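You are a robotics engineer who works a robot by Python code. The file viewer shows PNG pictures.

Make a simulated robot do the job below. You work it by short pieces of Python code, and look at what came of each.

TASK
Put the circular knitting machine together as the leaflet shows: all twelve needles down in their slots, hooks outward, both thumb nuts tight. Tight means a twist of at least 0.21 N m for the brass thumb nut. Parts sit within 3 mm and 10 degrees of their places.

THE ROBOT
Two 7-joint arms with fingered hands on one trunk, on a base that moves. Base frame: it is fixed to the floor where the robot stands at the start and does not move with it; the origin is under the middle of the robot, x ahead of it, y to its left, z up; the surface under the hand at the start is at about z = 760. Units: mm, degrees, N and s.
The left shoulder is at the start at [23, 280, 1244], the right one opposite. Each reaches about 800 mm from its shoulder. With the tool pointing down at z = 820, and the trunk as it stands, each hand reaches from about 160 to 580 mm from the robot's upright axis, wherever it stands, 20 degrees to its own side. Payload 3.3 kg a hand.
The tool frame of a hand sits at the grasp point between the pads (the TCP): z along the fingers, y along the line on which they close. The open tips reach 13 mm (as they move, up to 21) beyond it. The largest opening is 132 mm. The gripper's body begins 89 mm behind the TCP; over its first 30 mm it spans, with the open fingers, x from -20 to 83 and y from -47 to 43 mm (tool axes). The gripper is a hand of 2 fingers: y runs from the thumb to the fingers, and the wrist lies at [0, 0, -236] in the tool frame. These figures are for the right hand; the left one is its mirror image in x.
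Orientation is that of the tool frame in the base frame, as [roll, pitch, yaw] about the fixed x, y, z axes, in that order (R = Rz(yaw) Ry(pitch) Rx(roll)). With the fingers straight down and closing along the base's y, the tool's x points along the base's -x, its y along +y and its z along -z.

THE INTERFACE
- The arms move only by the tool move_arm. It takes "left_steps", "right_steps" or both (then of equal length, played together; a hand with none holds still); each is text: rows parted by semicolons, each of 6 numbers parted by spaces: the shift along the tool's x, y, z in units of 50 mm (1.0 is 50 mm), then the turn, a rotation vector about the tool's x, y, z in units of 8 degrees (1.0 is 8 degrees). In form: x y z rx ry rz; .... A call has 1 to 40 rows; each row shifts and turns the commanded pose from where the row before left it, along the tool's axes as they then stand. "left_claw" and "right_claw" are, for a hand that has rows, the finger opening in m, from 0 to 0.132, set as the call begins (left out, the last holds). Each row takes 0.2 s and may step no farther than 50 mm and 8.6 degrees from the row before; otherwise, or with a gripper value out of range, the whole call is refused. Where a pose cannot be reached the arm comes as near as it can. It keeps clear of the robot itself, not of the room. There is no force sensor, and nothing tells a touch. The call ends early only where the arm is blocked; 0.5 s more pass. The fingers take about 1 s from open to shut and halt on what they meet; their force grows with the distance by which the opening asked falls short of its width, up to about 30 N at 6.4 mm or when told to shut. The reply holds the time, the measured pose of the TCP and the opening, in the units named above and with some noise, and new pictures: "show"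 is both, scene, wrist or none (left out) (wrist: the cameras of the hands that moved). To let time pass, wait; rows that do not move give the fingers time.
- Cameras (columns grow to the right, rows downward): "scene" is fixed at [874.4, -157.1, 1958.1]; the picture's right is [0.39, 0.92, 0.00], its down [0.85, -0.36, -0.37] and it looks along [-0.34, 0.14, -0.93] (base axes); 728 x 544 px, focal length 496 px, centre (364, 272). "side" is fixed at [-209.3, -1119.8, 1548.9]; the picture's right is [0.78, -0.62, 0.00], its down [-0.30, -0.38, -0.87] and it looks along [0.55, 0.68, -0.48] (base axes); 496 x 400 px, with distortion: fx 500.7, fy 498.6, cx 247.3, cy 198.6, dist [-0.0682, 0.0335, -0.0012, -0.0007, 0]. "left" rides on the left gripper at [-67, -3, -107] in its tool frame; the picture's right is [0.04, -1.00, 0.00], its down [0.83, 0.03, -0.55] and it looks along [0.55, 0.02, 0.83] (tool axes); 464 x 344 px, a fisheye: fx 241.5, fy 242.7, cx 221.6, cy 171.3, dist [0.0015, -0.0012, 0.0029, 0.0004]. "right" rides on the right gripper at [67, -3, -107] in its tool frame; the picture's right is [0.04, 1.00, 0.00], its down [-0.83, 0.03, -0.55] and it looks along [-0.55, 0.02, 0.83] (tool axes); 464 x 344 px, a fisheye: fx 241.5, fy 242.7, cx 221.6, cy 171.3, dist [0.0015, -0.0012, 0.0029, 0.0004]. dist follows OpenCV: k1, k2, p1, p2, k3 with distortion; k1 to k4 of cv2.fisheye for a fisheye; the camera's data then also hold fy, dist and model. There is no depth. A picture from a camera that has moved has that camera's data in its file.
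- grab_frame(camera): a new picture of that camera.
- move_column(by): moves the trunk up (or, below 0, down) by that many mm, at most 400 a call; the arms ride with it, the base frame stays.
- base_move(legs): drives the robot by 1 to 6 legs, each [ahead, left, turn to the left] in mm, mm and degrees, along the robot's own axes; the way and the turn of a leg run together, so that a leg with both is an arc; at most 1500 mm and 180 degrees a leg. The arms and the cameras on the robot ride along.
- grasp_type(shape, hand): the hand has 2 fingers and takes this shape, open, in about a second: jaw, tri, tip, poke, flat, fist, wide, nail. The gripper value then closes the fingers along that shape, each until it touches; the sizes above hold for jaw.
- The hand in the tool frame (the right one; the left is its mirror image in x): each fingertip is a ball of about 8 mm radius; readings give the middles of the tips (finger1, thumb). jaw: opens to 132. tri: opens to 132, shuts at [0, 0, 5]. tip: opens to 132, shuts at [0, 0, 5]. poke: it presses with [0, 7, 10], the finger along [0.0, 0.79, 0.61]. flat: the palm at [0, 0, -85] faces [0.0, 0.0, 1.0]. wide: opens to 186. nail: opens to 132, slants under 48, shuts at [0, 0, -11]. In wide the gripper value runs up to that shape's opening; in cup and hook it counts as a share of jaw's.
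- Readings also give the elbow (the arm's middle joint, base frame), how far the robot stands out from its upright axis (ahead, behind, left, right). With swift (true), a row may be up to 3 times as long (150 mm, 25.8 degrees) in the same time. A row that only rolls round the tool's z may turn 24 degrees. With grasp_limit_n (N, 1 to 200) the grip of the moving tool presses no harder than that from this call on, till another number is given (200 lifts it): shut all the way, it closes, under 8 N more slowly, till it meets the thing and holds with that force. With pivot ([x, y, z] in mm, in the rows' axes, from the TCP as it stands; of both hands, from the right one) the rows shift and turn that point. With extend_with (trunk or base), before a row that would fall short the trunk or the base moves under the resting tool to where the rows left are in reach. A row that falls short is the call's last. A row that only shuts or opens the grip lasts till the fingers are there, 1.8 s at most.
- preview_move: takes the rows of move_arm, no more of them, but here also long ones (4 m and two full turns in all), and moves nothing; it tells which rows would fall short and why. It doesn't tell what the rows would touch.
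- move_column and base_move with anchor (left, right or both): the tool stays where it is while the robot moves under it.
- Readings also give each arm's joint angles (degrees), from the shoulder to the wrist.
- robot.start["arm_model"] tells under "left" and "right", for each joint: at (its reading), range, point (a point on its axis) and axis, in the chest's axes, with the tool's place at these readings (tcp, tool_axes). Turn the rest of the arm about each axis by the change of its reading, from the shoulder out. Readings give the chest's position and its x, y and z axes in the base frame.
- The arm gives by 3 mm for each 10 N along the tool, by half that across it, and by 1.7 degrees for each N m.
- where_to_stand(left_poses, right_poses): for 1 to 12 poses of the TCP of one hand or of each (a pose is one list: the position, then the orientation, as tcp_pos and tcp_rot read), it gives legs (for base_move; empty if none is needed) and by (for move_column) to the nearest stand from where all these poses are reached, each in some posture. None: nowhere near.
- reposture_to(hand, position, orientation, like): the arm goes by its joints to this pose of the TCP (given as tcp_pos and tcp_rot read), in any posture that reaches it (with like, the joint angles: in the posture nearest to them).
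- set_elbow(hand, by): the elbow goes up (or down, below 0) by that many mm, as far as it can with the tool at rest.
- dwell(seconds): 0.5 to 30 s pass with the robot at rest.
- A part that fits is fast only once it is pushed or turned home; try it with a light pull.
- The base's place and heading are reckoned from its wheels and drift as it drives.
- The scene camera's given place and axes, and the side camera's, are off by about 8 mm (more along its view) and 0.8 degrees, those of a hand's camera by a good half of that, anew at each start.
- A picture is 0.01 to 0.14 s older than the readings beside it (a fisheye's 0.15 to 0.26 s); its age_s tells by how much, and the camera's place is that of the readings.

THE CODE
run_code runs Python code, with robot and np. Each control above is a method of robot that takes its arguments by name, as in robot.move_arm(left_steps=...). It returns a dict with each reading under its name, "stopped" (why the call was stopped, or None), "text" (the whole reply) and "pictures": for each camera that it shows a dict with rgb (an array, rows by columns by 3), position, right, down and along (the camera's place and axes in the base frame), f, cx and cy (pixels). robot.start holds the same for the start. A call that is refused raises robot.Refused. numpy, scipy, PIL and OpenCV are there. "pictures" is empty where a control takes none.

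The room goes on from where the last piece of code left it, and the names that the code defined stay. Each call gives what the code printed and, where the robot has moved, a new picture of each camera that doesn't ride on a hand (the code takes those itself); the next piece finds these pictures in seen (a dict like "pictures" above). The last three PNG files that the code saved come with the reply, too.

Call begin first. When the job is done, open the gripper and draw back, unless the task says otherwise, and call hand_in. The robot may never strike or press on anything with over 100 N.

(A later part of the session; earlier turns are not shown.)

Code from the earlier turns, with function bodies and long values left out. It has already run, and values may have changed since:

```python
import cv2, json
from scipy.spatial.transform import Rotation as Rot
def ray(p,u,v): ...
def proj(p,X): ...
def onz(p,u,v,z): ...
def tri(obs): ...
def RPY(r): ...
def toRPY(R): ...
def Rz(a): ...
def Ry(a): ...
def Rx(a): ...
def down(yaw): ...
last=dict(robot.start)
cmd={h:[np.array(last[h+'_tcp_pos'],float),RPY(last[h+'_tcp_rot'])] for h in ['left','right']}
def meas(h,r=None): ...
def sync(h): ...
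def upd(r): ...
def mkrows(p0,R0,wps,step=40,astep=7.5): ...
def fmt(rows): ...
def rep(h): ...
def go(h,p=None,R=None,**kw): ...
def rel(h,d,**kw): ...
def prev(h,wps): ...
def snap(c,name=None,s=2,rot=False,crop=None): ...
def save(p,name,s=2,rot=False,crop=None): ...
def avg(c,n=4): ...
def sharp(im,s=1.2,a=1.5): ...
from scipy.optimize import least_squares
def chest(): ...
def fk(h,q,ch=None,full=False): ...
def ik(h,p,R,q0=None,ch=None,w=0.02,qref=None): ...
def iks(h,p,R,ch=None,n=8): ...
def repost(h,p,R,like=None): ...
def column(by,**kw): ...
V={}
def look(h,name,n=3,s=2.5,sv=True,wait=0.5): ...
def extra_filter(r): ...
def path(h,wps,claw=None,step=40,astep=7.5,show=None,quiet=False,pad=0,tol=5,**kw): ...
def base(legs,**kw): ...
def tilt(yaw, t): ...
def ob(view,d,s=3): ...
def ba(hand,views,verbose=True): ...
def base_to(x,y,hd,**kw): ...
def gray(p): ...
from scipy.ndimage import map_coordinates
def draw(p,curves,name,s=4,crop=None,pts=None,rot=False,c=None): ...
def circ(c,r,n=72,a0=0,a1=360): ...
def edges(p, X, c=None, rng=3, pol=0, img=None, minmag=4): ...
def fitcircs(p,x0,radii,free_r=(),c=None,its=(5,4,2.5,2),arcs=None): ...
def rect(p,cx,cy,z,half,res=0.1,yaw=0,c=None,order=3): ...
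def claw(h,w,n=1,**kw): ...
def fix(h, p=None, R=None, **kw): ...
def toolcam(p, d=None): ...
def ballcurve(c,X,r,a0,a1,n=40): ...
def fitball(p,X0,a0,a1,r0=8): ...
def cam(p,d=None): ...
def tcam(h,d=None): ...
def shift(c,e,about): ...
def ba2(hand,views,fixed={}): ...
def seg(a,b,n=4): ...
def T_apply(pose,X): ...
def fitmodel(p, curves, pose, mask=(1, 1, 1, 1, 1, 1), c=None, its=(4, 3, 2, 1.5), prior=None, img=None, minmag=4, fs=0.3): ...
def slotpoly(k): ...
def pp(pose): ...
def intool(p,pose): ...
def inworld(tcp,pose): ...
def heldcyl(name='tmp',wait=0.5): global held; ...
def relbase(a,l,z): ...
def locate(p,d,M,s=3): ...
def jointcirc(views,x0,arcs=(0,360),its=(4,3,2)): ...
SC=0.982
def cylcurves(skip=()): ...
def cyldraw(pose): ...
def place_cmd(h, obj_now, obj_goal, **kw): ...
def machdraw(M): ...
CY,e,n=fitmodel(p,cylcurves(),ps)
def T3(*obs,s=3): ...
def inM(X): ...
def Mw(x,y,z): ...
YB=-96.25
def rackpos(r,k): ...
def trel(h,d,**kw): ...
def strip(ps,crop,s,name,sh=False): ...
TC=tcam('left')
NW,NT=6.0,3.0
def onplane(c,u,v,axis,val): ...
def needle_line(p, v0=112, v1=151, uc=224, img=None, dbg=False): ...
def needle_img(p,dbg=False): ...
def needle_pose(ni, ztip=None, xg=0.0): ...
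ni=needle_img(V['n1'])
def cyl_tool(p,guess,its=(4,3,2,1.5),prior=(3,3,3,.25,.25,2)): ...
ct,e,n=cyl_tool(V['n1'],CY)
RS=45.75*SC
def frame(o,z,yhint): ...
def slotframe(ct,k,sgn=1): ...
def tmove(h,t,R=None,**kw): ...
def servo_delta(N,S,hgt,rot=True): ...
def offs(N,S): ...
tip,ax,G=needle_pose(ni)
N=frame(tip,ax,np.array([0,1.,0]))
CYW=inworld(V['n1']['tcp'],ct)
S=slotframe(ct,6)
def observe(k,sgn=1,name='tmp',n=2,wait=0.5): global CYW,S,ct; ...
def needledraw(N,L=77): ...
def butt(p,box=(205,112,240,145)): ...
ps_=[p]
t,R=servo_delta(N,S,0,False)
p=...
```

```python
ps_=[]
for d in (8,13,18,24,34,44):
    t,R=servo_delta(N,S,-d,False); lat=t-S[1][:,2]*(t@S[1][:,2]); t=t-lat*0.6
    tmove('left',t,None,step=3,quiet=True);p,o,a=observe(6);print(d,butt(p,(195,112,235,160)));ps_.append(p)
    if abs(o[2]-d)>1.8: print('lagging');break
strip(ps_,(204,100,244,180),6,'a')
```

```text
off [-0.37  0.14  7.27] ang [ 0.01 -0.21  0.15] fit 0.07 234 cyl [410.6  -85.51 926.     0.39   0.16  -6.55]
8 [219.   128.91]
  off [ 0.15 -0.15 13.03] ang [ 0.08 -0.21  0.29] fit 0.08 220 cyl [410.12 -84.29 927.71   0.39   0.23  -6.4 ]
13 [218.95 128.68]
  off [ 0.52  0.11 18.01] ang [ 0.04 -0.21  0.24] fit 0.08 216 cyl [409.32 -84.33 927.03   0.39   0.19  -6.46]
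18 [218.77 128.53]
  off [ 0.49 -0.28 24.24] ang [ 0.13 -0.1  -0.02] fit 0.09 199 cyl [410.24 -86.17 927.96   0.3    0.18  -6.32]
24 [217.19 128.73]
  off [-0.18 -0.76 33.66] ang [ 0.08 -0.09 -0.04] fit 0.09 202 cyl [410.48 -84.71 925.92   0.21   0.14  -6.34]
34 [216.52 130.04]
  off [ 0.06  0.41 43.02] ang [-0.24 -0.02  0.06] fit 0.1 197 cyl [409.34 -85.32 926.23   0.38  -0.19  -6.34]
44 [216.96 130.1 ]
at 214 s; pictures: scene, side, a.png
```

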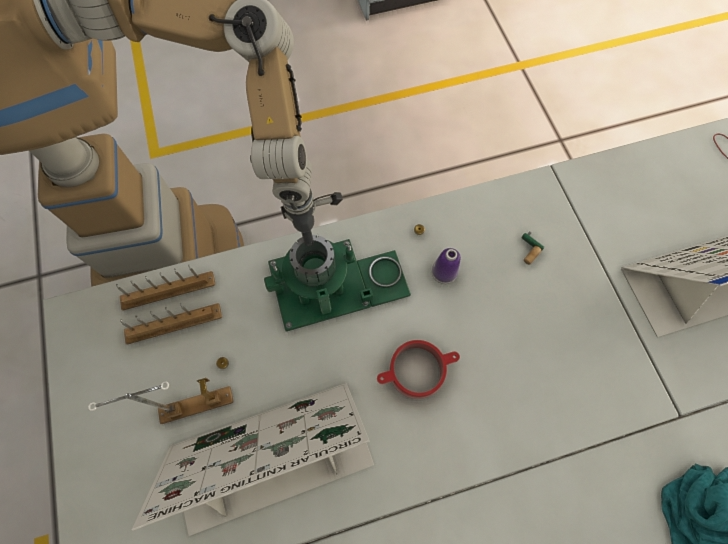

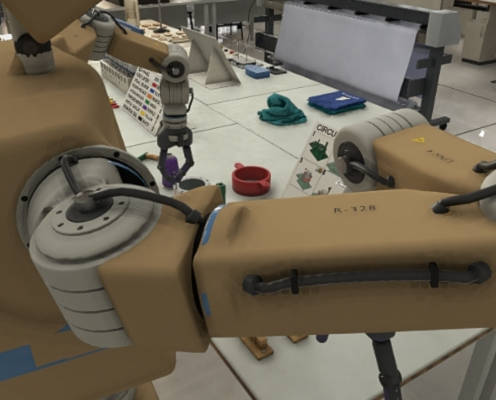

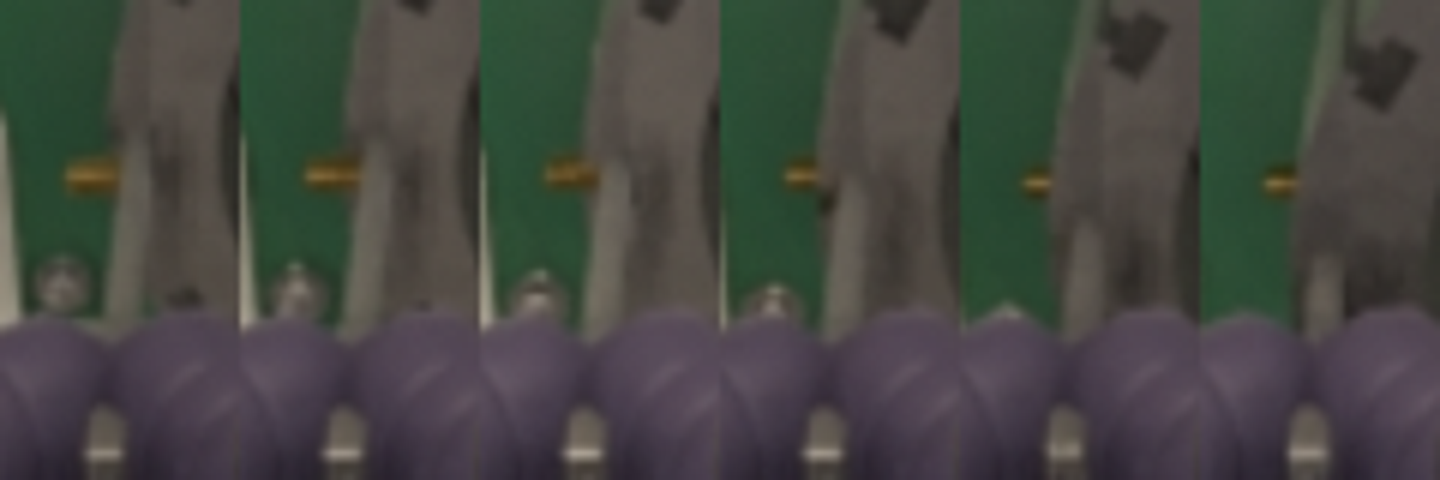

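```python
ps_=[]
tot=o[2]
for i in range(5):
    tmove('left',S[1][:,2]*2.5,None,step=2.5,quiet=True);tot+=2.5;p,o,a=observe(6);print(round(tot,1),butt(p,(195,112,235,160)));ps_.append(p)
    if tot-o[2]>2.5: print('lagging');break
strip(ps_,(204,110,244,205),7,'a')
```

```text
off [ 0.25 -0.36 45.76] ang [ 0.21 -0.03 -0.  ] fit 0.09 200 cyl [410.54 -85.04 926.12   0.37   0.27  -6.4 ]
45.5 [216.98 130.05]
  off [ 0.21  0.03 47.58] ang [-0.21 -0.01  0.04] fit 0.08 191 cyl [409.99 -85.09 927.46   0.39  -0.16  -6.36]
48.0 [216.77 130.15]
  off [ 0.23 -0.   49.48] ang [-0.2  -0.09 -0.  ] fit 0.09 187 cyl [411.77 -85.44 925.85   0.31  -0.14  -6.4 ]
50.5 [216.65 130.13]
PROBLEM None []
left pos [365.5 -80.3 946.4] rot [177.    0.5 -96.4] err [-1.71 -0.62  4.92] aerr [ 0.34 -0.38  0.04] open 5.3 q [ 100.   66. -126.   80.  -67.    9.  -71.] t 217.7
Traceback (most recent call last):
  File "code69", line 5, in <module>
    tmove('left',S[1][:,2]*2.5,None,step=2.5,quiet=True);tot+=2.5;p,o,a=observe(6);print(round(tot,1),butt(p,(195,112,235,160)));ps_.append(p)
    ~~~~~^^^^^^^^^^^^^^^^^^^^^^^^^^^^^^^^^^^^^^^^^^^^^^^
  File "code66", line 8, in tmove
    p0,R0=cmd[h]; return go(h,p0+R0@t,R0 if R is None else R0@R,**kw)
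                         ~~^^^^^^^^^^^^^^^^^^^^^^^^^^^^^^^^^^^^^^^^^^
  File "code3", line 62, in go
    def go(h,p=None,R=None,**kw): return path(h,[(p,R)],**kw)
                                         ~~~~^^^^^^^^^^^^^^^^
  File "code15", line 27, in path
    print('PROBLEM',r['stopped'],extra); rep(h); sync(h); raise RuntimeError('move fell short')
                                                          ^^^^^^^^^^^^^^^^^^^^^^^^^^^^^^^^^^^^^
RuntimeError: move fell short
at 218 s; pictures: scene, side
```

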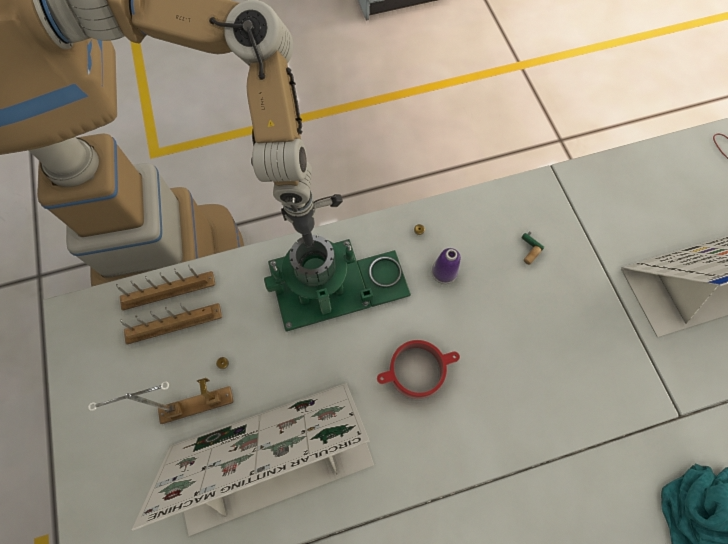

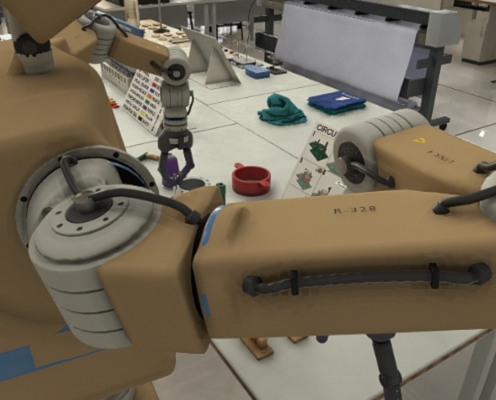

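```python
p,o,a=observe(6)
rel('left',[0,0,3],step=3,tol=15)
claw('left',28,1)
p1,o,a=observe(6)
sync('left')
rel('left',[0,0,50],step=10)
p2,o,a=observe(6)
strip([p,p1,p2],(185,90,265,205),6,'a')
```

```text
off [ 0.3   0.19 50.09] ang [-0.13 -0.14  0.03] fit 0.08 188 cyl [410.33 -84.71 927.12   0.36  -0.08  -6.37]
left pos [365.8 -80.1 946.8] rot [177.    0.4 -96.4] err [ 0.3  0.2 -2.6] aerr [-0.1   0.01 -0.  ] open 5.3 q [ 100.   66. -126.   80.  -67.    9.  -71.] t 218.6
open 28.3 [[0.2, 22.8, 5.6], [0.3, -22.6, 5.0]]  
  off [ 0.18 -0.04 50.29] ang [-0.06 -0.09 -0.04] fit 0.09 215 cyl [410.24 -84.43 927.05   0.31  -0.01  -6.44]
left pos [366.6 -80.1 996.7] rot [177.    0.4 -96.4] err [ 0.9 -0.3  0.4] aerr [0. 0. 0.] open 27.8 q [ 109.   68. -124.   83.  -77.    9.  -71.] t 221.8
  off [-0.18 -0.19  0.87] ang [-0.04  0.01 -0.01] fit 0.08 227 cyl [410.88 -84.69 927.72   0.41   0.01  -6.41]
at 222 s; pictures: scene, side, a.png
```

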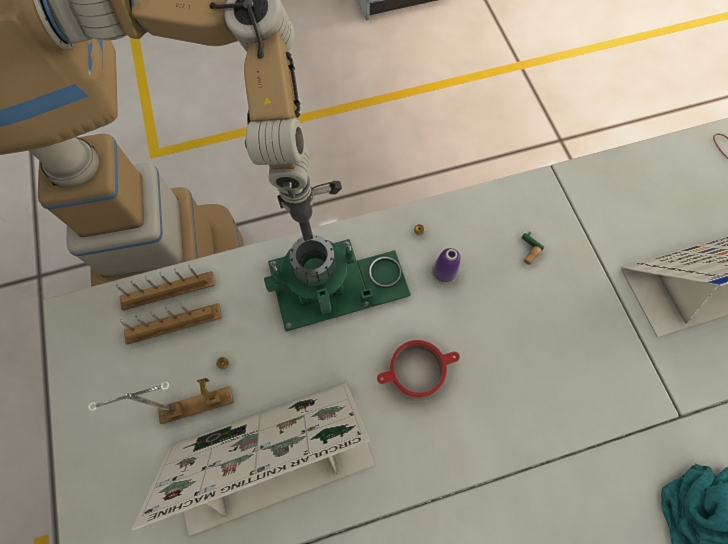

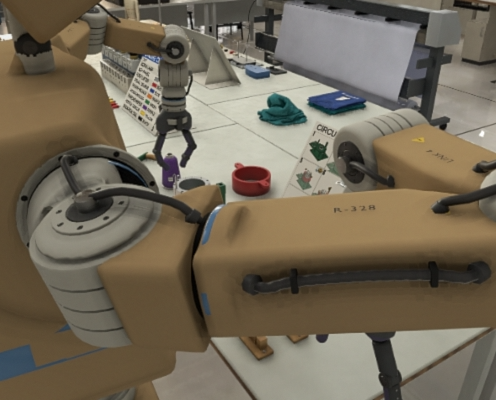

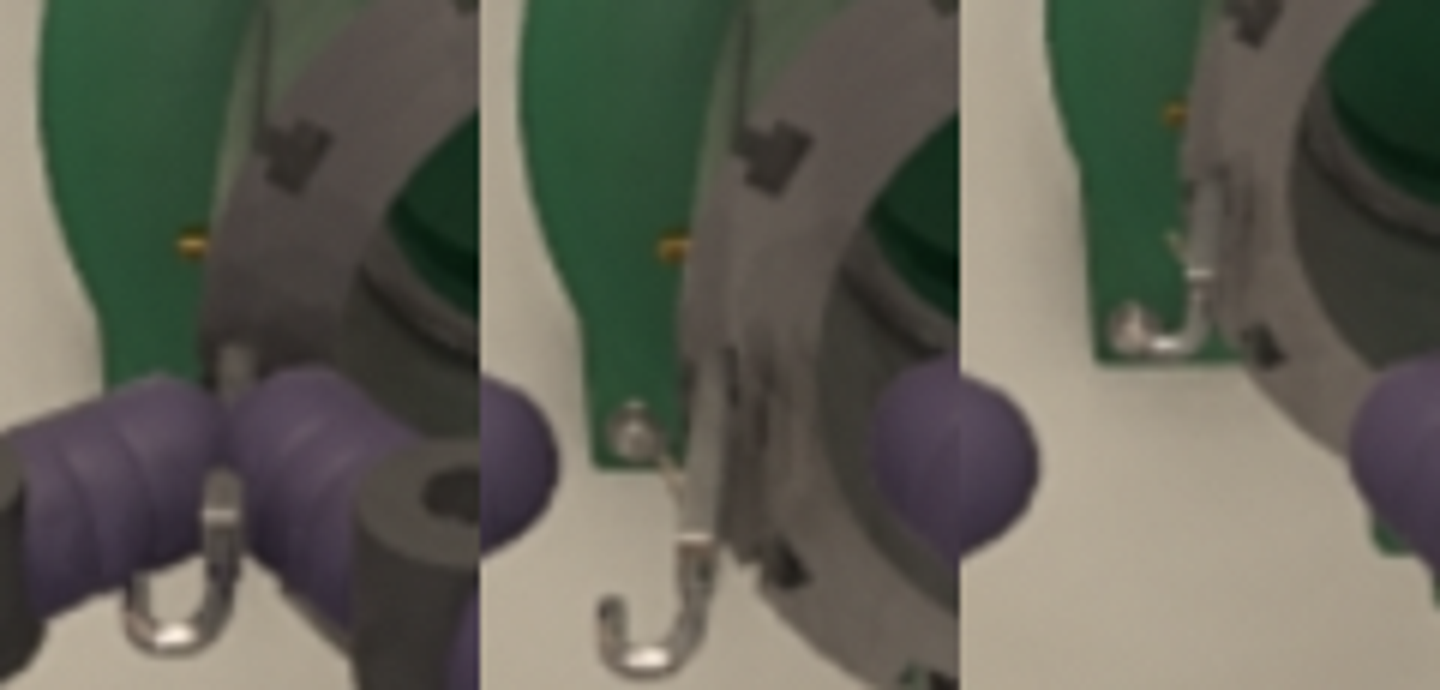

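```python
ZR=796.2
def rackpos(r,k): return Mw(9.45-0.15*k if r=='B' else -79.6-0.15*k,-285.9-34.2*k,ZR)
def rack_detect(p,guess):
    pm,Rm=p['tcp']; g=Rm.T@(guess-pm)
    im=p['rgb'].astype(float)
    # slit: dark spot on the hook side of the shank
    u0,v0=proj(TC,g+[0,3.3,0])[0]
    lum=cv2.GaussianBlur(im.sum(2)/3,(0,0),0.6)
    a,b,c_,d=int(u0-3),int(u0+4),int(v0-5),int(v0+6)
    sub=lum[c_:d,a:b];j=np.unravel_index(np.argmin(sub),sub.shape);v1,u1=j[0]+c_,j[1]+a
    sub=lum[v1-3:v1+4,u1-2:u1+3];w=np.clip(0.5*(sub.min()+np.median(sub))-sub,0,None)
    vv,uu=np.mgrid[v1-3:v1+4,u1-2:u1+3];us,vs=(w*uu).sum()/w.sum(),(w*vv).sum()/w.sum()
    X=onplane(TC,us,vs,2,g[2])
    # shank: grey bar on wood
    ch=im[:,:,2]/(im[:,:,0]+1)*200
    uc=proj(TC,[0,g[1],20])[0][0]
    cs=[]
    for v in range(int(vs)+5,int(vs)+17):
        us_=np.arange(uc-7,uc+7,0.1);pr=map_coordinates(ch,[np.full_like(us_,v),us_],order=1)
        w=np.clip(pr-0.5*(pr.max()+np.percentile(pr,20)),0,None);cs.append((v,(w*us_).sum()/w.sum()))
    cs=np.array(cs);Y=onplane(TC,np.median(cs[:,1]),cs[:,0].mean(),0,X[0]-3)
    return dict(slit=X,uv=(us,vs),dark=sub.min()/np.median(sub),y=Y[1],zy=Y[2],pred=g)
for v in ('g0','g1','g2'): print(v,rack_detect(V[v],rackpos('B',0)))
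def topedge(p,uc=221.5):
    g=p['rgb'].astype(float).sum(2)/3
    vs=np.arange(168,183,0.05);pr=np.mean([map_coordinates(g,[vs,np.full_like(vs,uc+k)],order=3) for k in (-1,0,1)],0)
    j=np.argmax(pr);return round(vs[j],2),round(pr[j]-np.median(pr))
print([topedge(V[v]) for v in ('g2','g3','n1')])
```

```text
g0 {'slit': array([ 0.95,  2.6 , 45.3 ]), 'uv': (np.float64(218.8280035554497), np.float64(135.57046477086578)), 'dark': np.float64(0.565197328488347), 'y': np.float64(-0.3020698195475253), 'zy': np.float64(24.789023977411688), 'pred': array([ 1.15, -0.33, 45.3 ])}
g1 {'slit': array([-1.05,  2.17, 45.12]), 'uv': (np.float64(219.32728075031932), np.float64(132.98947230198823)), 'dark': np.float64(0.6157087516687288), 'y': np.float64(-0.6901703333014679), 'zy': np.float64(24.795744553645818), 'pred': array([-2.34, -0.95, 45.12])}
g2 {'slit': array([-0.67,  2.08, 45.11]), 'uv': (np.float64(219.479151111249), np.float64(133.4922144074343)), 'dark': np.float64(0.6263565577655401), 'y': np.float64(-0.40987188150849185), 'zy': np.float64(24.243285517802235), 'pred': array([-2.61, -1.03, 45.11])}
[(np.float64(174.95), 28), (np.float64(175.05), 46), (np.float64(175.05), 65)]
at 222 s; pictures: none, as the robot has not moved
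```

```python
def curyaw(h='left'):
    return toRPY(cmd[h][1])[2]
def yawpath(p0,y0,p1,y1,n=None):
    n=n or int(max(1,np.ceil(abs(y1-y0)/60)))
    return [(np.array(p0)+(np.array(p1)-np.array(p0))*(i+1)/n,down(y0+(y1-y0)*(i+1)/n)) for i in range(n)]
STATE=dict(yaw=-96.4)
MID=np.array([385,-230,1040.])
LOG={}
def pick(r,k):
    global ZT
    n0=rackpos(r,k); pc=cmd['left'][0]
    top=np.array([n0[0],n0[1],900.])
    if pc[1]>-250:
        p0=np.array([pc[0],pc[1],max(pc[2],1010)])
        wps=[(p0,None)]+yawpath(p0,STATE['yaw'],MID-[0,0,30],min(max(STATE['yaw'],-130),20))+yawpath(MID-[0,0,30],min(max(STATE['yaw'],-130),20),top+[0,0,30],YB)+[(top,down(YB))]
    else: wps=[(top,down(YB))]
    path('left',wps,claw=28,quiet=True); STATE['yaw']=YB
    fix('left',[n0[0],n0[1],880],down(YB),step=12,quiet=True)
    rel('left',np.array([n0[0],n0[1],841.])-0.5*(meas('left')[0]+cmd['left'][0]),step=10,quiet=True)
    for it in range(4):
        p=look('left','pk',sv=False,n=1); d=rack_detect(p,n0); z=p['tcp'][0][2]
        ex,ey,ez=d['slit'][0]+0.4,d['y']+0.4,z-841
        print('  rack',d['slit'],round(d['y'],2),round(d['dark'],2),'pred',d['pred'],'z',z)
        if d['dark']>0.8 or abs(ex)>5 or abs(ey)>5: strip([p],(190,80,260,210),7,'a'); raise RuntimeError('rack detect')
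        if abs(ex)<0.7 and abs(ey)<0.6 and abs(ez)<0.9: break
        trel('left',np.array([ex,ey,ez])*0.8,step=3,quiet=True)
    zs=[z]
    claw('left',10,1); zs.append(meas('left')[0][2])
    claw('left',0,1); zs.append(meas('left')[0][2])
    p2=look('left','pk2',sv=False,n=1)
    ZT=69.45+(np.average(zs,weights=[1,1,2])-841.0)
    rel('left',[0,0,45],step=8,quiet=True)
    p3=look('left','pk3',sv=False,n=1)
    print('  zs',zs,'ZT',round(ZT,2),'open',last['left_opening'],last['left_fingertips'],topedge(p2),topedge(p3))
    LOG['pick']=[p,p2,p3]
    if last['left_opening']<2: raise RuntimeError('empty')
YAWK={k:83.6+30*k if k<=2 else 83.6+30*k-360 for k in range(12)}
def carry(k,yaw=None):
    global N,CYW,ct,S,ni
    yaw=YAWK[k] if yaw is None else yaw
    pc=cmd['left'][0]; c0=CYW[0]; p0=np.array([pc[0],pc[1],965.])
    ov=np.array([c0[0],c0[1],1045.])-down(yaw)[:,0]*12
    ym=min(max(yaw,-130),20)
    path('left',[(p0,None,20)]+yawpath(p0,STATE['yaw'],MID,ym)+yawpath(MID,ym,ov,yaw)+[(ov-[0,0,22],None,12)],step=30,quiet=True);STATE['yaw']=yaw
    p=look('left','nd',sv=False,n=3); ni=needle_img(p)
    t0,ax0,G0=needle_pose(ni); tip,ax,G=needle_pose(ni,ztip=ZT)
    print('  needle',{a:round(float(b),2) for a,b in ni.items()},'tip(x=0)',t0,'tip',tip,'ax',ax,topedge(p))
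    LOG['nd']=p
    if ni['res']>0.3 or ni['con']<12 or abs(tip[0])>5: raise RuntimeError('needle fit')
    N=frame(tip,ax,np.array([0,1.,0]))
    ct,e,n=cyl_tool(p,CYW,its=(6,4,3,2,1.5));CYW=inworld(p['tcp'],ct);S=slotframe(ct,k);print('  cyl',pp(CYW),round(e,2),n)
    if e>0.2: raise RuntimeError('cyl fit')
pick('B',1)
carry(5)
strip(LOG['pick']+[LOG['nd']],(195,90,255,205),6,'a')
```

```text
rack [-0.46  3.42 44.9 ] 0.42 0.64 pred [-0.3   0.55 44.9 ] z 841.1
  rack [-1.54  3.45 44.6 ] 0.63 0.61 pred [-1.86  0.01 44.6 ] z 840.8
  rack [ 0.18  2.28 45.9 ] -0.58 0.55 pred [-0.1  -0.47 45.9 ] z 842.1
  rack [-0.42  2.82 44.7 ] 0.02 0.57 pred [-0.21  0.44 44.7 ] z 840.9
open 10.7 [[-0.3, 14.2, 6.4], [-0.2, -14.4, 4.4]]  
open 0.0 [[0.0, 6.8, 4.7], [0.6, -6.2, 3.2]]  
  zs [np.float64(840.9), np.float64(840.5), np.float64(840.5)] ZT 69.05 open 0.7 [[0.0, 6.8, 4.7], [0.4, -6.4, 2.9]] (np.float64(176.35), 27) (np.float64(176.35), 47)
Traceback (most recent call last):
  File "code72", line 54, in <module>
    pick('B',1)
    ~~~~^^^^^^^
  File "code72", line 37, in pick
    if last['left_opening']<2: raise RuntimeError('empty')
                               ^^^^^^^^^^^^^^^^^^^^^^^^^^^
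RuntimeError: empty
at 236 s; pictures: scene, side
```

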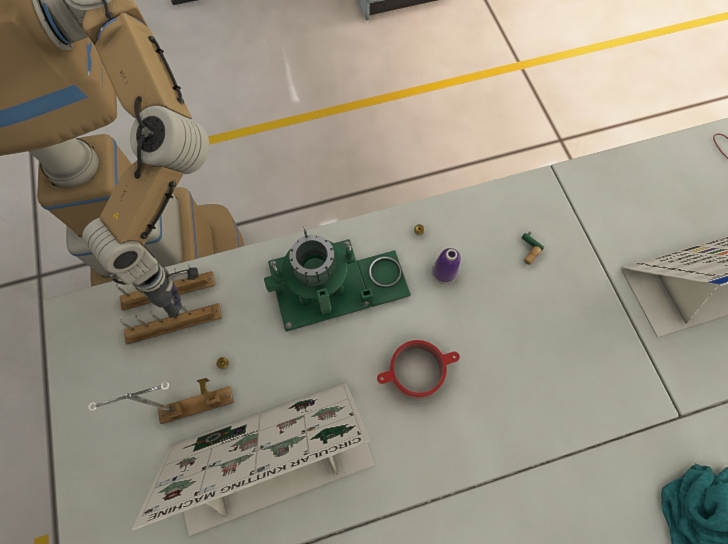

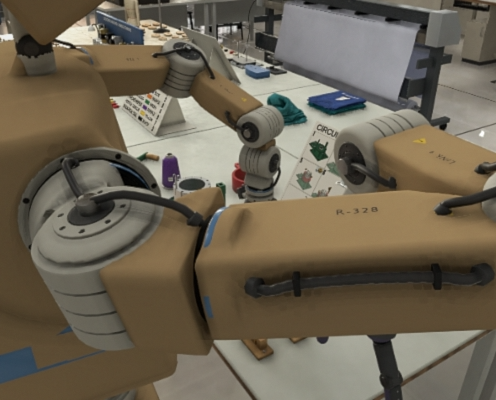

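```python
strip(LOG['pick']+[V['g3']],(195,90,255,205),6,'a')
```

```text
at 236 s; pictures: a.png
```

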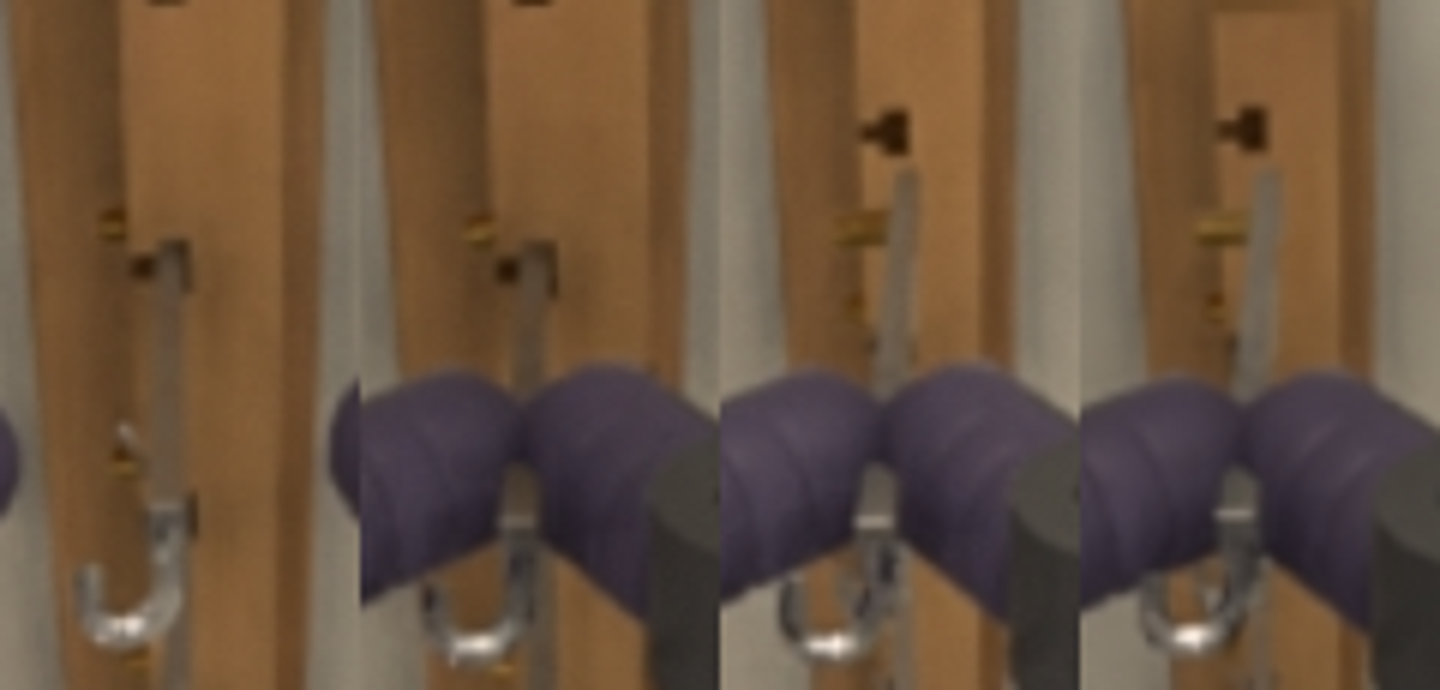

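```python
def obs(k,n=1,q=False):
    global CYW,ct,S
    p=look('left','tmp',sv=False,n=n)
    ct,e,nn=cyl_tool(p,CYW,its=(3,2,1.5));CYW=inworld(p['tcp'],ct);S=slotframe(ct,k,SGN)
    o,a=offs(N,S)
    if not q: print('   off',o,'ang',a,'fit',round(e,2),nn,'top',topedge(p)[0])
    if e>0.25: raise RuntimeError('cyl fit')
    return p,o,a
SGN=1
def smove(d,step=3,tol=15):
    # shift in slot axes (x tangential, y radial, z down)
    return tmove('left',S[1]@np.array(d,float),None,step=step,quiet=True,tol=tol)
def enter(k):
    global N
    t,R=servo_delta(N,S,12);tmove('left',t,R,step=12,quiet=True)
    p,o,a=obs(k)
    t,R=servo_delta(N,S,5);tmove('left',t,R if np.abs(a).max()>0.4 else None,step=5,quiet=True) if np.abs(a).max()>0.4 else smove([-o[0],-o[1],-5-o[2]],5)
    p,o,a=obs(k);g=0.7
    LOG['ins']=[]
    for attempt in range(4):
        for it in range(9):
            smove([-o[0]*g,-o[1]*g,(-1.5-o[2])*0.9]);p,o,a=obs(k);g=0.45
            if abs(o[0])<0.3 and abs(o[1])<0.25 and -2.6<o[2]<-0.3: break
        else: raise RuntimeError('no convergence')
        LOG['ins'].append(p);z0=o[2];te=topedge(p)[0]
        smove([0,0,5],5);p,o,a=obs(k);LOG['ins'].append(p)
        if o[2]-z0>3.7 and abs(topedge(p)[0]-te)<0.6:
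            smove([-o[0]*.3,-o[1]*.3,3],3);z1=o[2];p,o,a=obs(k);LOG['ins'].append(p)
            if o[2]-z0>6.3 and abs(topedge(p)[0]-te)<0.8: return o
            smove([0,0,-3])
        print('  blocked at',o)
        smove([0,0,-6]);p,o,a=obs(k);LOG['ins'].append(p)
        if attempt>=1: raise RuntimeError('blocked')
def push(k,o):
    te0=None;ims=[]
    for d in (13,19,26,36,45):
        smove([-o[0]*.4,-o[1]*.4,d-o[2]],3);p,o,a=obs(k);ims.append(p);LOG['push']=ims
        if d-o[2]>2.2: raise RuntimeError('lagging at %.1f'%o[2])
    tot=o[2]
    for i in range(5):
        smove([0,0,2.5]);tot+=2.5;p,o,a=obs(k)
        if tot-o[2]>2.3: break
    ims.append(p);depth=o[2]
    smove([0,0,-(tot-o[2])+0.3])
    claw('left',28,1);p,o,a=obs(k,q=True);ims.append(p)
    sync('left');rel('left',[0,0,50],step=10,quiet=True)
    p,o,a=obs(k,q=True);ims.append(p)
    print('  depth',round(depth,1),'commanded',round(tot,1))
    LOG.setdefault('depth',{})[k]=depth
carry(5)
o=enter(5)
strip([LOG['nd']]+LOG['ins'],(205,100,245,200),7,'a')
```

```text
needle {'a': 224.93, 'b': -0.07, 'vt': 117.17, 'res': 0.07, 'n': 34.0, 'w': 4.95, 'con': 40.88} tip(x=0) [ 0.   -2.86 69.41] tip [-0.14 -2.86 69.05] ax [-0.   -0.04  1.  ] (np.float64(176.3), 33)
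  cyl [411.02 -84.8  928.34   0.46  -0.12  -6.56] 0.11 247
   off [  0.24  -0.73 -11.64] ang [0.1  0.03 0.03] fit 0.09 247 top 176.25
   off [-0.6   0.39 -5.61] ang [-0.08 -0.35 -0.02] fit 0.08 249 top 176.2
   off [-0.44  0.31 -2.19] ang [-0.03 -0.35  0.02] fit 0.07 244 top 176.25
   off [-0.47  0.37 -2.23] ang [-0.03 -0.35  0.03] fit 0.07 245 top 176.2
   off [ 0.07  0.13 -1.26] ang [-0.02 -0.31  0.03] fit 0.08 244 top 176.25
   off [-0.26  0.18  3.73] ang [ 0.01 -0.37  0.04] fit 0.08 239 top 176.3
   off [-0.49  0.16  6.47] ang [-0.15 -0.36  0.04] fit 0.1 238 top 175.55
at 250 s; pictures: scene, side, a.png
```

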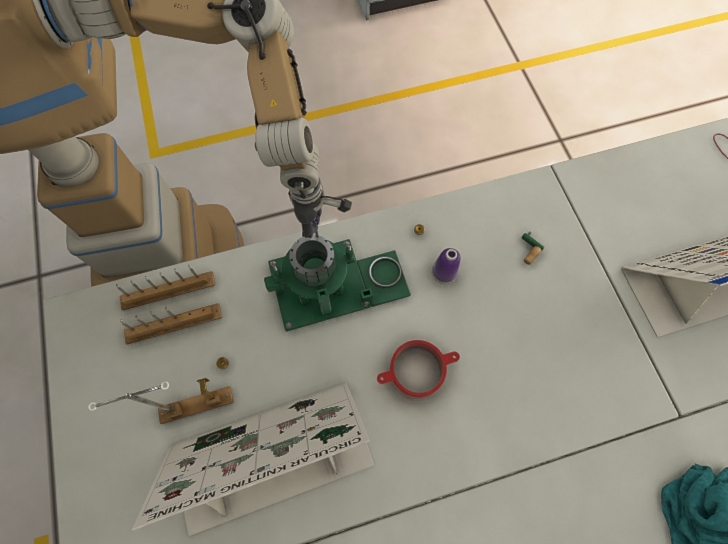

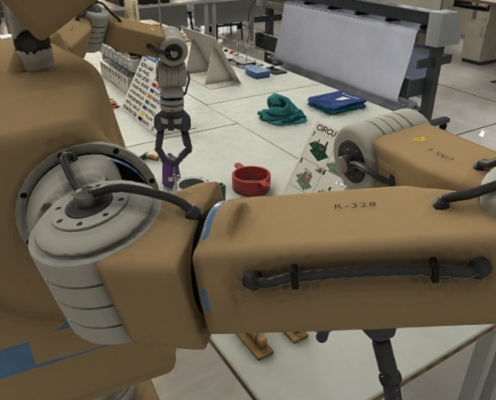

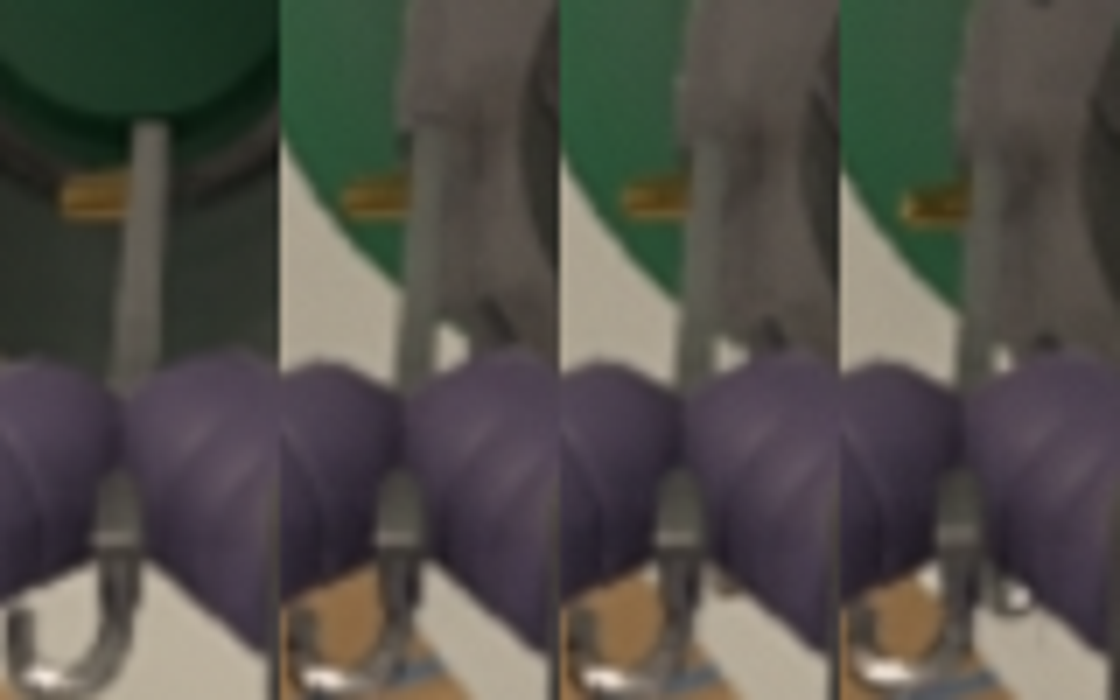

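```python
N=(N[0]-[0.3,0,0],N[1])
push(5,o)
strip(LOG['push'],(200,100,240,205),5,'a')
```

```text
off [-0.62 -0.3  13.73] ang [ 0.04 -0.42  0.  ] fit 0.09 216 top 175.65
   off [ 0.44 -0.61 18.83] ang [-0.15 -0.36  0.06] fit 0.09 225 top 176.35
   off [ 0.41  0.26 25.76] ang [ 0.09 -0.44 -0.01] fit 0.09 214 top 176.3
   off [-0.37  0.2  35.86] ang [ 0.02 -0.45 -0.01] fit 0.09 211 top 175.45
   off [-0.03  0.27 44.74] ang [-0.2  -0.5   0.12] fit 0.1 195 top 176.4
   off [ 0.32  0.16 47.14] ang [-0.22 -0.52  0.06] fit 0.1 190 top 176.35
   off [-0.01  0.28 48.92] ang [-0.26 -0.45  0.12] fit 0.09 193 top 176.4
   off [ 0.7  -0.54 49.84] ang [-0.16 -0.56  0.04] fit 0.11 193 top 177.3
open 29.3 [[0.1, 21.5, 5.4], [-0.1, -23.2, 4.0]]  
  depth 49.8 commanded 52.2
at 265 s; pictures: scene, side, a.png
```

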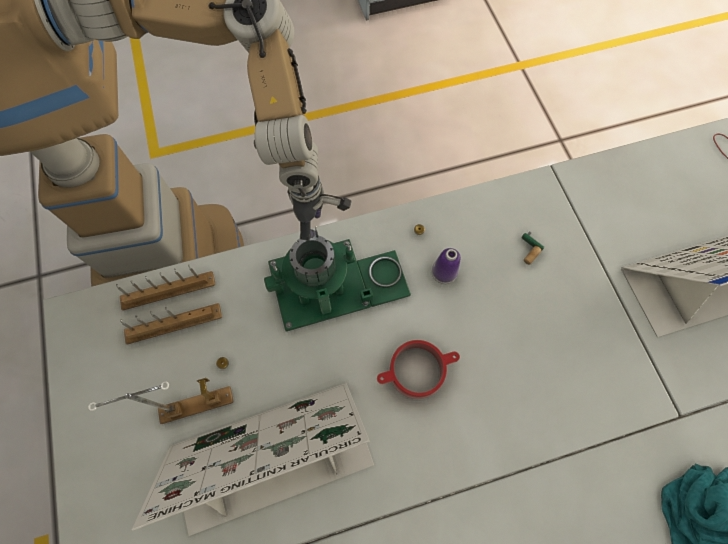

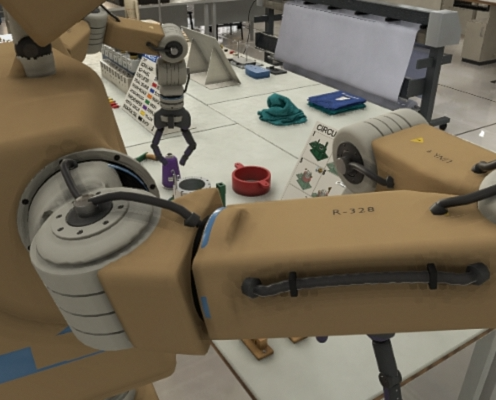

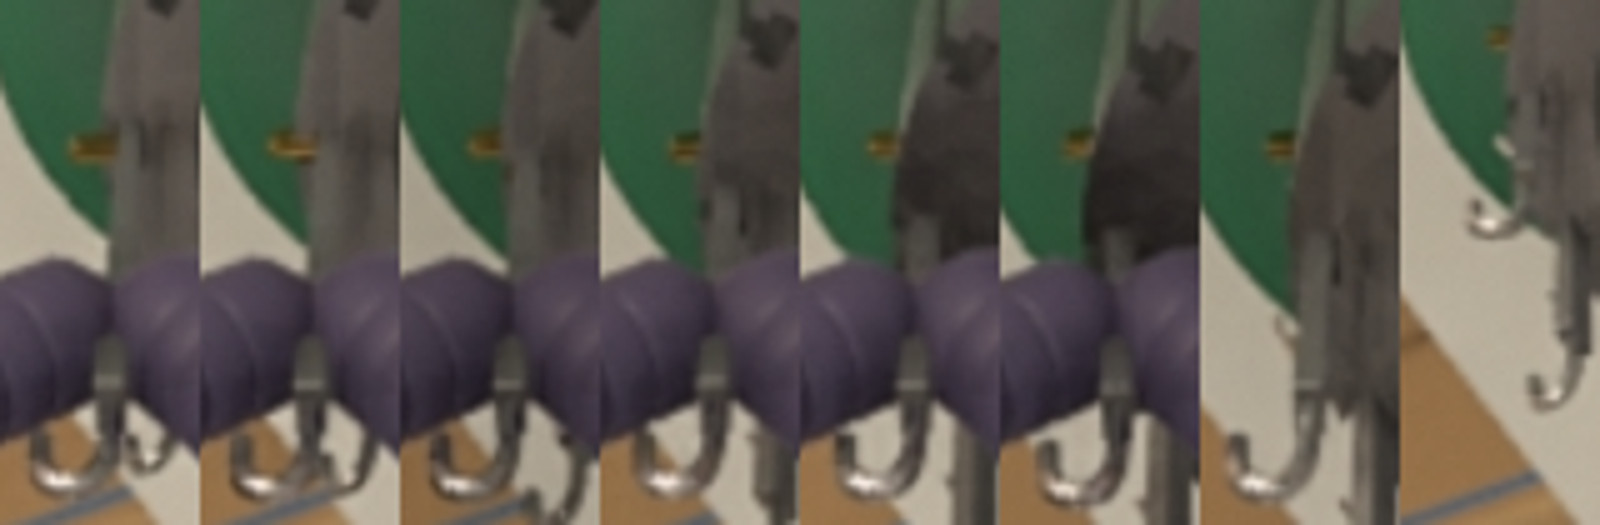

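```python
import inspect
def do(r,j,k,yaw=None):
    global N
    try: pick(r,j)
    except RuntimeError as ex:
        if str(ex)!='empty' or topedge(LOG['pick'][2])[1]<18: raise
    carry(k,yaw); N=(N[0]-[0.3,0,0],N[1])
    o=enter(k); push(k,o)
    strip(LOG['pick'][1:]+[LOG['nd']]+LOG['ins'][-2:]+LOG['push'][-3:],(200,95,245,205),4,'a')
do('B',2,4)
rep('left')
```

```text
rack [-1.51  2.09 44.4 ] -0.67 0.52 pred [-0.87 -0.65 44.4 ] z 840.6
  rack [-1.07  1.78 42.7 ] -1.08 0.5 pred [ 0.73 -2.64 42.7 ] z 838.9
  rack [ 0.18  2.47 45.9 ] -0.5 0.53 pred [ 0.74  0.18 45.9 ] z 842.1
  rack [-0.24  2.81 45.4 ] 0.07 0.54 pred [ 0.26  0.43 45.4 ] z 841.6
open 8.5 [[0.3, 14.0, 6.4], [0.4, -14.0, 4.6]]  
open 1.6 [[0.1, 6.3, 3.5], [0.1, -5.8, 3.0]]  
  zs [np.float64(841.6), np.float64(841.6), np.float64(841.5)] ZT 70.0 open 1.4 [[0.1, 6.3, 3.5], [0.1, -5.8, 3.0]] (np.float64(175.15), 16) (np.float64(175.05), 40)
  needle {'a': 226.39, 'b': -0.08, 'vt': 117.03, 'res': 0.08, 'n': 34.0, 'w': 5.1, 'con': 43.44} tip(x=0) [ 0.   -4.21 69.59] tip [ 0.16 -4.22 70.  ] ax [ 0.   -0.05  1.  ] (np.float64(175.4), 23)
  cyl [410.19 -86.27 927.85   0.45  -0.15  -6.29] 0.1 241
   off [  1.12  -0.68 -12.47] ang [-0.11  0.38 -0.23] fit 0.09 260 top 175.4
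   off [-0.58  0.52 -5.75] ang [-0.19  0.33 -0.26] fit 0.08 252 top 175.45
   off [-0.33 -0.27 -2.25] ang [-0.15  0.31 -0.26] fit 0.08 244 top 175.35
   off [ 0.35  0.22 -1.15] ang [-0.2   0.28 -0.25] fit 0.08 246 top 175.25
   off [-0.1   0.45 -1.3 ] ang [-0.34  0.26 -0.23] fit 0.07 243 top 175.3
   off [-0.1   0.44 -1.27] ang [-0.31  0.25 -0.25] fit 0.08 246 top 175.25
   off [ 0.17  0.02 -2.11] ang [-0.27  0.28 -0.23] fit 0.08 248 top 175.25
   off [-0.05  0.2   2.85] ang [-0.23  0.25 -0.31] fit 0.08 241 top 175.35
   off [-0.38  0.31  6.08] ang [-0.25  0.27 -0.3 ] fit 0.08 241 top 175.3
   off [-0.35 -0.25 12.91] ang [-0.31  0.27 -0.29] fit 0.09 226 top 175.5
   off [-0.92 -0.03 18.82] ang [-0.31  0.27 -0.28] fit 0.08 213 top 175.4
   off [-0.55 -0.22 25.98] ang [-0.33  0.26 -0.27] fit 0.09 205 top 174.25
   off [ 0.17 -0.01 36.01] ang [-0.19  0.1  -0.29] fit 0.1 214 top 175.25
   off [-0.18 -0.1  43.62] ang [-0.47  0.15 -0.27] fit 0.09 196 top 174.5
   off [-0.25 -0.01 46.56] ang [-0.33  0.1  -0.26] fit 0.1 196 top 175.6
   off [-0.14 -0.09 48.76] ang [-0.38  0.05 -0.3 ] fit 0.08 197 top 175.4
   off [-0.12 -0.22 49.28] ang [-0.41  0.08 -0.28] fit 0.1 195 top 176.25
   off [ 0.   -0.19 50.21] ang [-0.33 -0.14 -0.31] fit 0.1 201 top 176.85
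open 27.6 [[0.3, 22.1, 5.0], [0.1, -22.2, 4.3]]  
  depth 50.2 commanded 53.6
left pos [392.5 -45.3 994.3] rot [ 176.7    0.3 -156.2] err [ 0.6  0.3 -0.3] aerr [0. 0. 0.] open 27.7 q [ 111.   64. -131.   71.  -74.   13. -138.] t 310.6
at 311 s; pictures: scene, side, a.png
```

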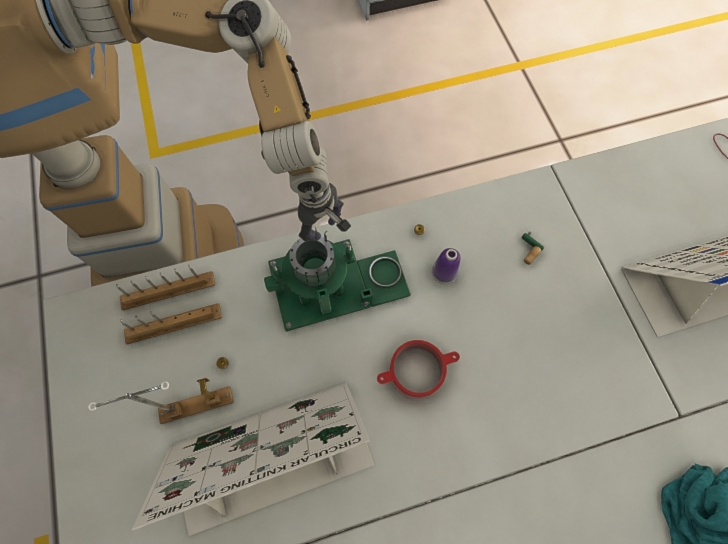

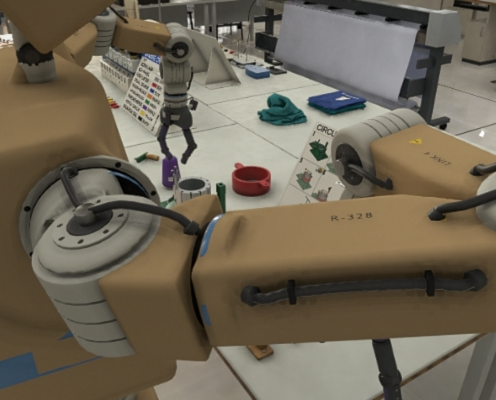

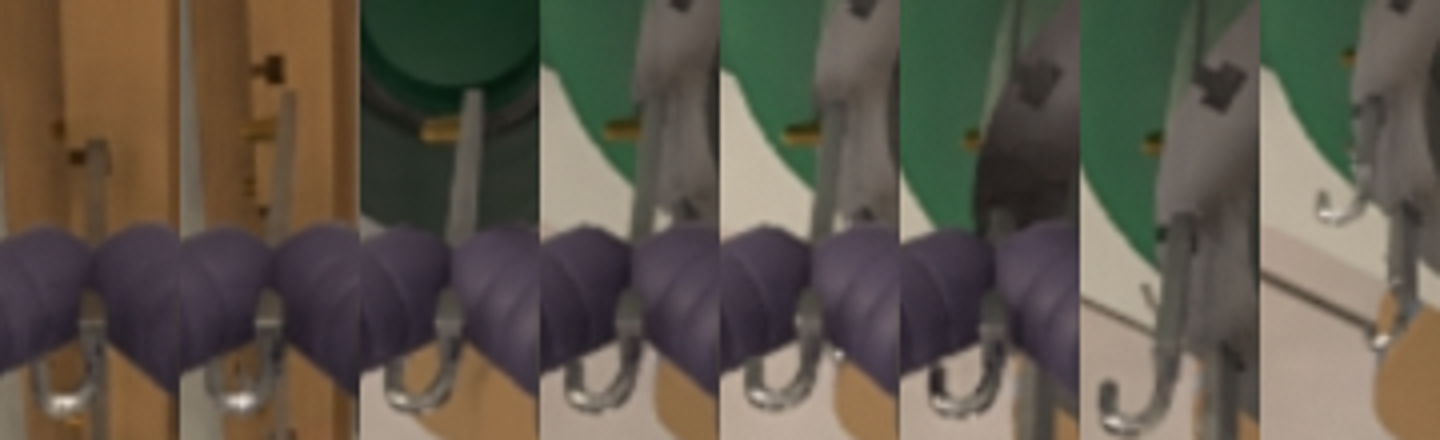

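```python
c0=CYW[0]
prev('left',[([c0[0],c0[1]+10,1045],down(-170)),([c0[0]+12,c0[1],1045],down(-186.4)),([c0[0]+12,c0[1],1023],None),([c0[0]+5,c0[1]+48,1005],down(-186.4)@Rx(-3)),([c0[0]+5,c0[1]+48,943],None)])
```

```text
every row is in reach
left fingertips at the last pose, as now bent (base frame): [[419.0, -15.0, 940.0], [414.0, -59.0, 938.0]]
at 311 s; pictures: scene, side
```

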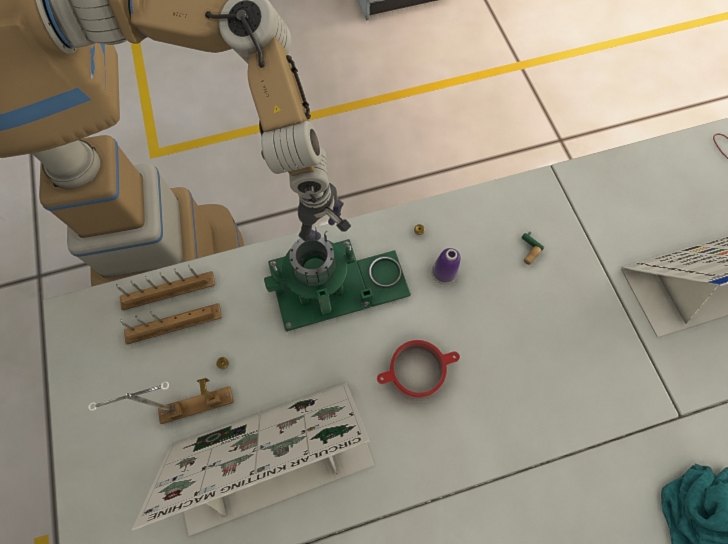

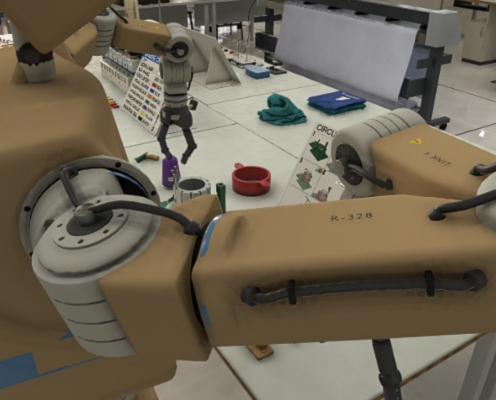

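```python
do('B',3,3)
rep('left')
```

```text
rack [-0.55  3.39 44.99] 0.45 0.68 pred [-0.6   1.83 44.99] z 841.2
  rack [-0.67  3.65 44.59] 0.75 0.67 pred [-0.84  1.45 44.59] z 840.8
  rack [-0.07  2.74 45.41] 0.04 0.56 pred [ 1.67 -1.52 45.41] z 841.6
open 10.2 [[-0.3, 12.8, 5.3], [-0.2, -12.8, 5.4]]  
open 0.0 [[-0.1, 7.4, 4.4], [-0.4, -6.2, 4.4]]  
  zs [np.float64(841.6), np.float64(841.0), np.float64(841.0)] ZT 69.6 open 0.5 [[-0.1, 7.4, 4.4], [-0.3, -4.8, 3.4]] (np.float64(175.1), 31) (np.float64(175.05), 41)
  needle {'a': 225.02, 'b': -0.1, 'vt': 116.85, 'res': 0.11, 'n': 32.0, 'w': 5.1, 'con': 44.04} tip(x=0) [ 0.   -3.38 70.05] tip [-0.17 -3.37 69.6 ] ax [-0.   -0.05  1.  ] (np.float64(176.85), 11)
  cyl [411.74 -87.03 927.44   0.16  -0.58  -6.56] 0.11 239
   off [ -1.68  -0.73 -11.81] ang [ 0.17 -0.34  0.17] fit 0.1 249 top 175.3
   off [-0.09 -0.04 -5.39] ang [ 0.18 -0.52  0.1 ] fit 0.09 254 top 176.5
   off [-0.11  0.07 -2.19] ang [ 0.2  -0.43  0.13] fit 0.07 247 top 176.3
   off [0.11 0.27 3.29] ang [ 0.21 -0.44  0.17] fit 0.08 240 top 176.9
   off [ 0.39 -0.51  5.65] ang [ 0.14 -0.44  0.17] fit 0.09 235 top 177.05
   off [ 0.55  0.2  13.98] ang [ 0.01 -0.35  0.1 ] fit 0.08 218 top 177.05
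   off [ 0.17 -0.06 18.8 ] ang [ 0.26 -0.43  0.12] fit 0.09 215 top 177.2
   off [-0.14 -0.01 25.41] ang [ 0.17 -0.49  0.14] fit 0.08 208 top 176.85
   off [ 0.48 -0.1  35.91] ang [ 0.12 -0.5   0.12] fit 0.1 205 top 177.05
   off [-0.12  0.14 44.81] ang [ 0.14 -0.6   0.13] fit 0.09 191 top 177.05
   off [ 0.15  0.48 47.09] ang [-0.05 -0.46  0.2 ] fit 0.09 187 top 176.95
   off [-0.09  0.53 48.51] ang [-0.08 -0.49  0.23] fit 0.1 193 top 177.0
   off [-0.52  0.38 49.15] ang [-0.06 -0.65  0.13] fit 0.09 191 top 177.7
open 28.9 [[-0.2, 21.3, 4.6], [-0.5, -23.5, 4.0]]  
  depth 49.2 commanded 52.3
left pos [414.8 -42.2 997.2] rot [177.    0.7 173.5] err [ 0.2  0.  -0.2] aerr [0. 0. 0.] open 29.0 q [ 108.   62. -130.   66.  -70.   14. -170.] t 351.4
at 351 s; pictures: scene, side, a.png
```

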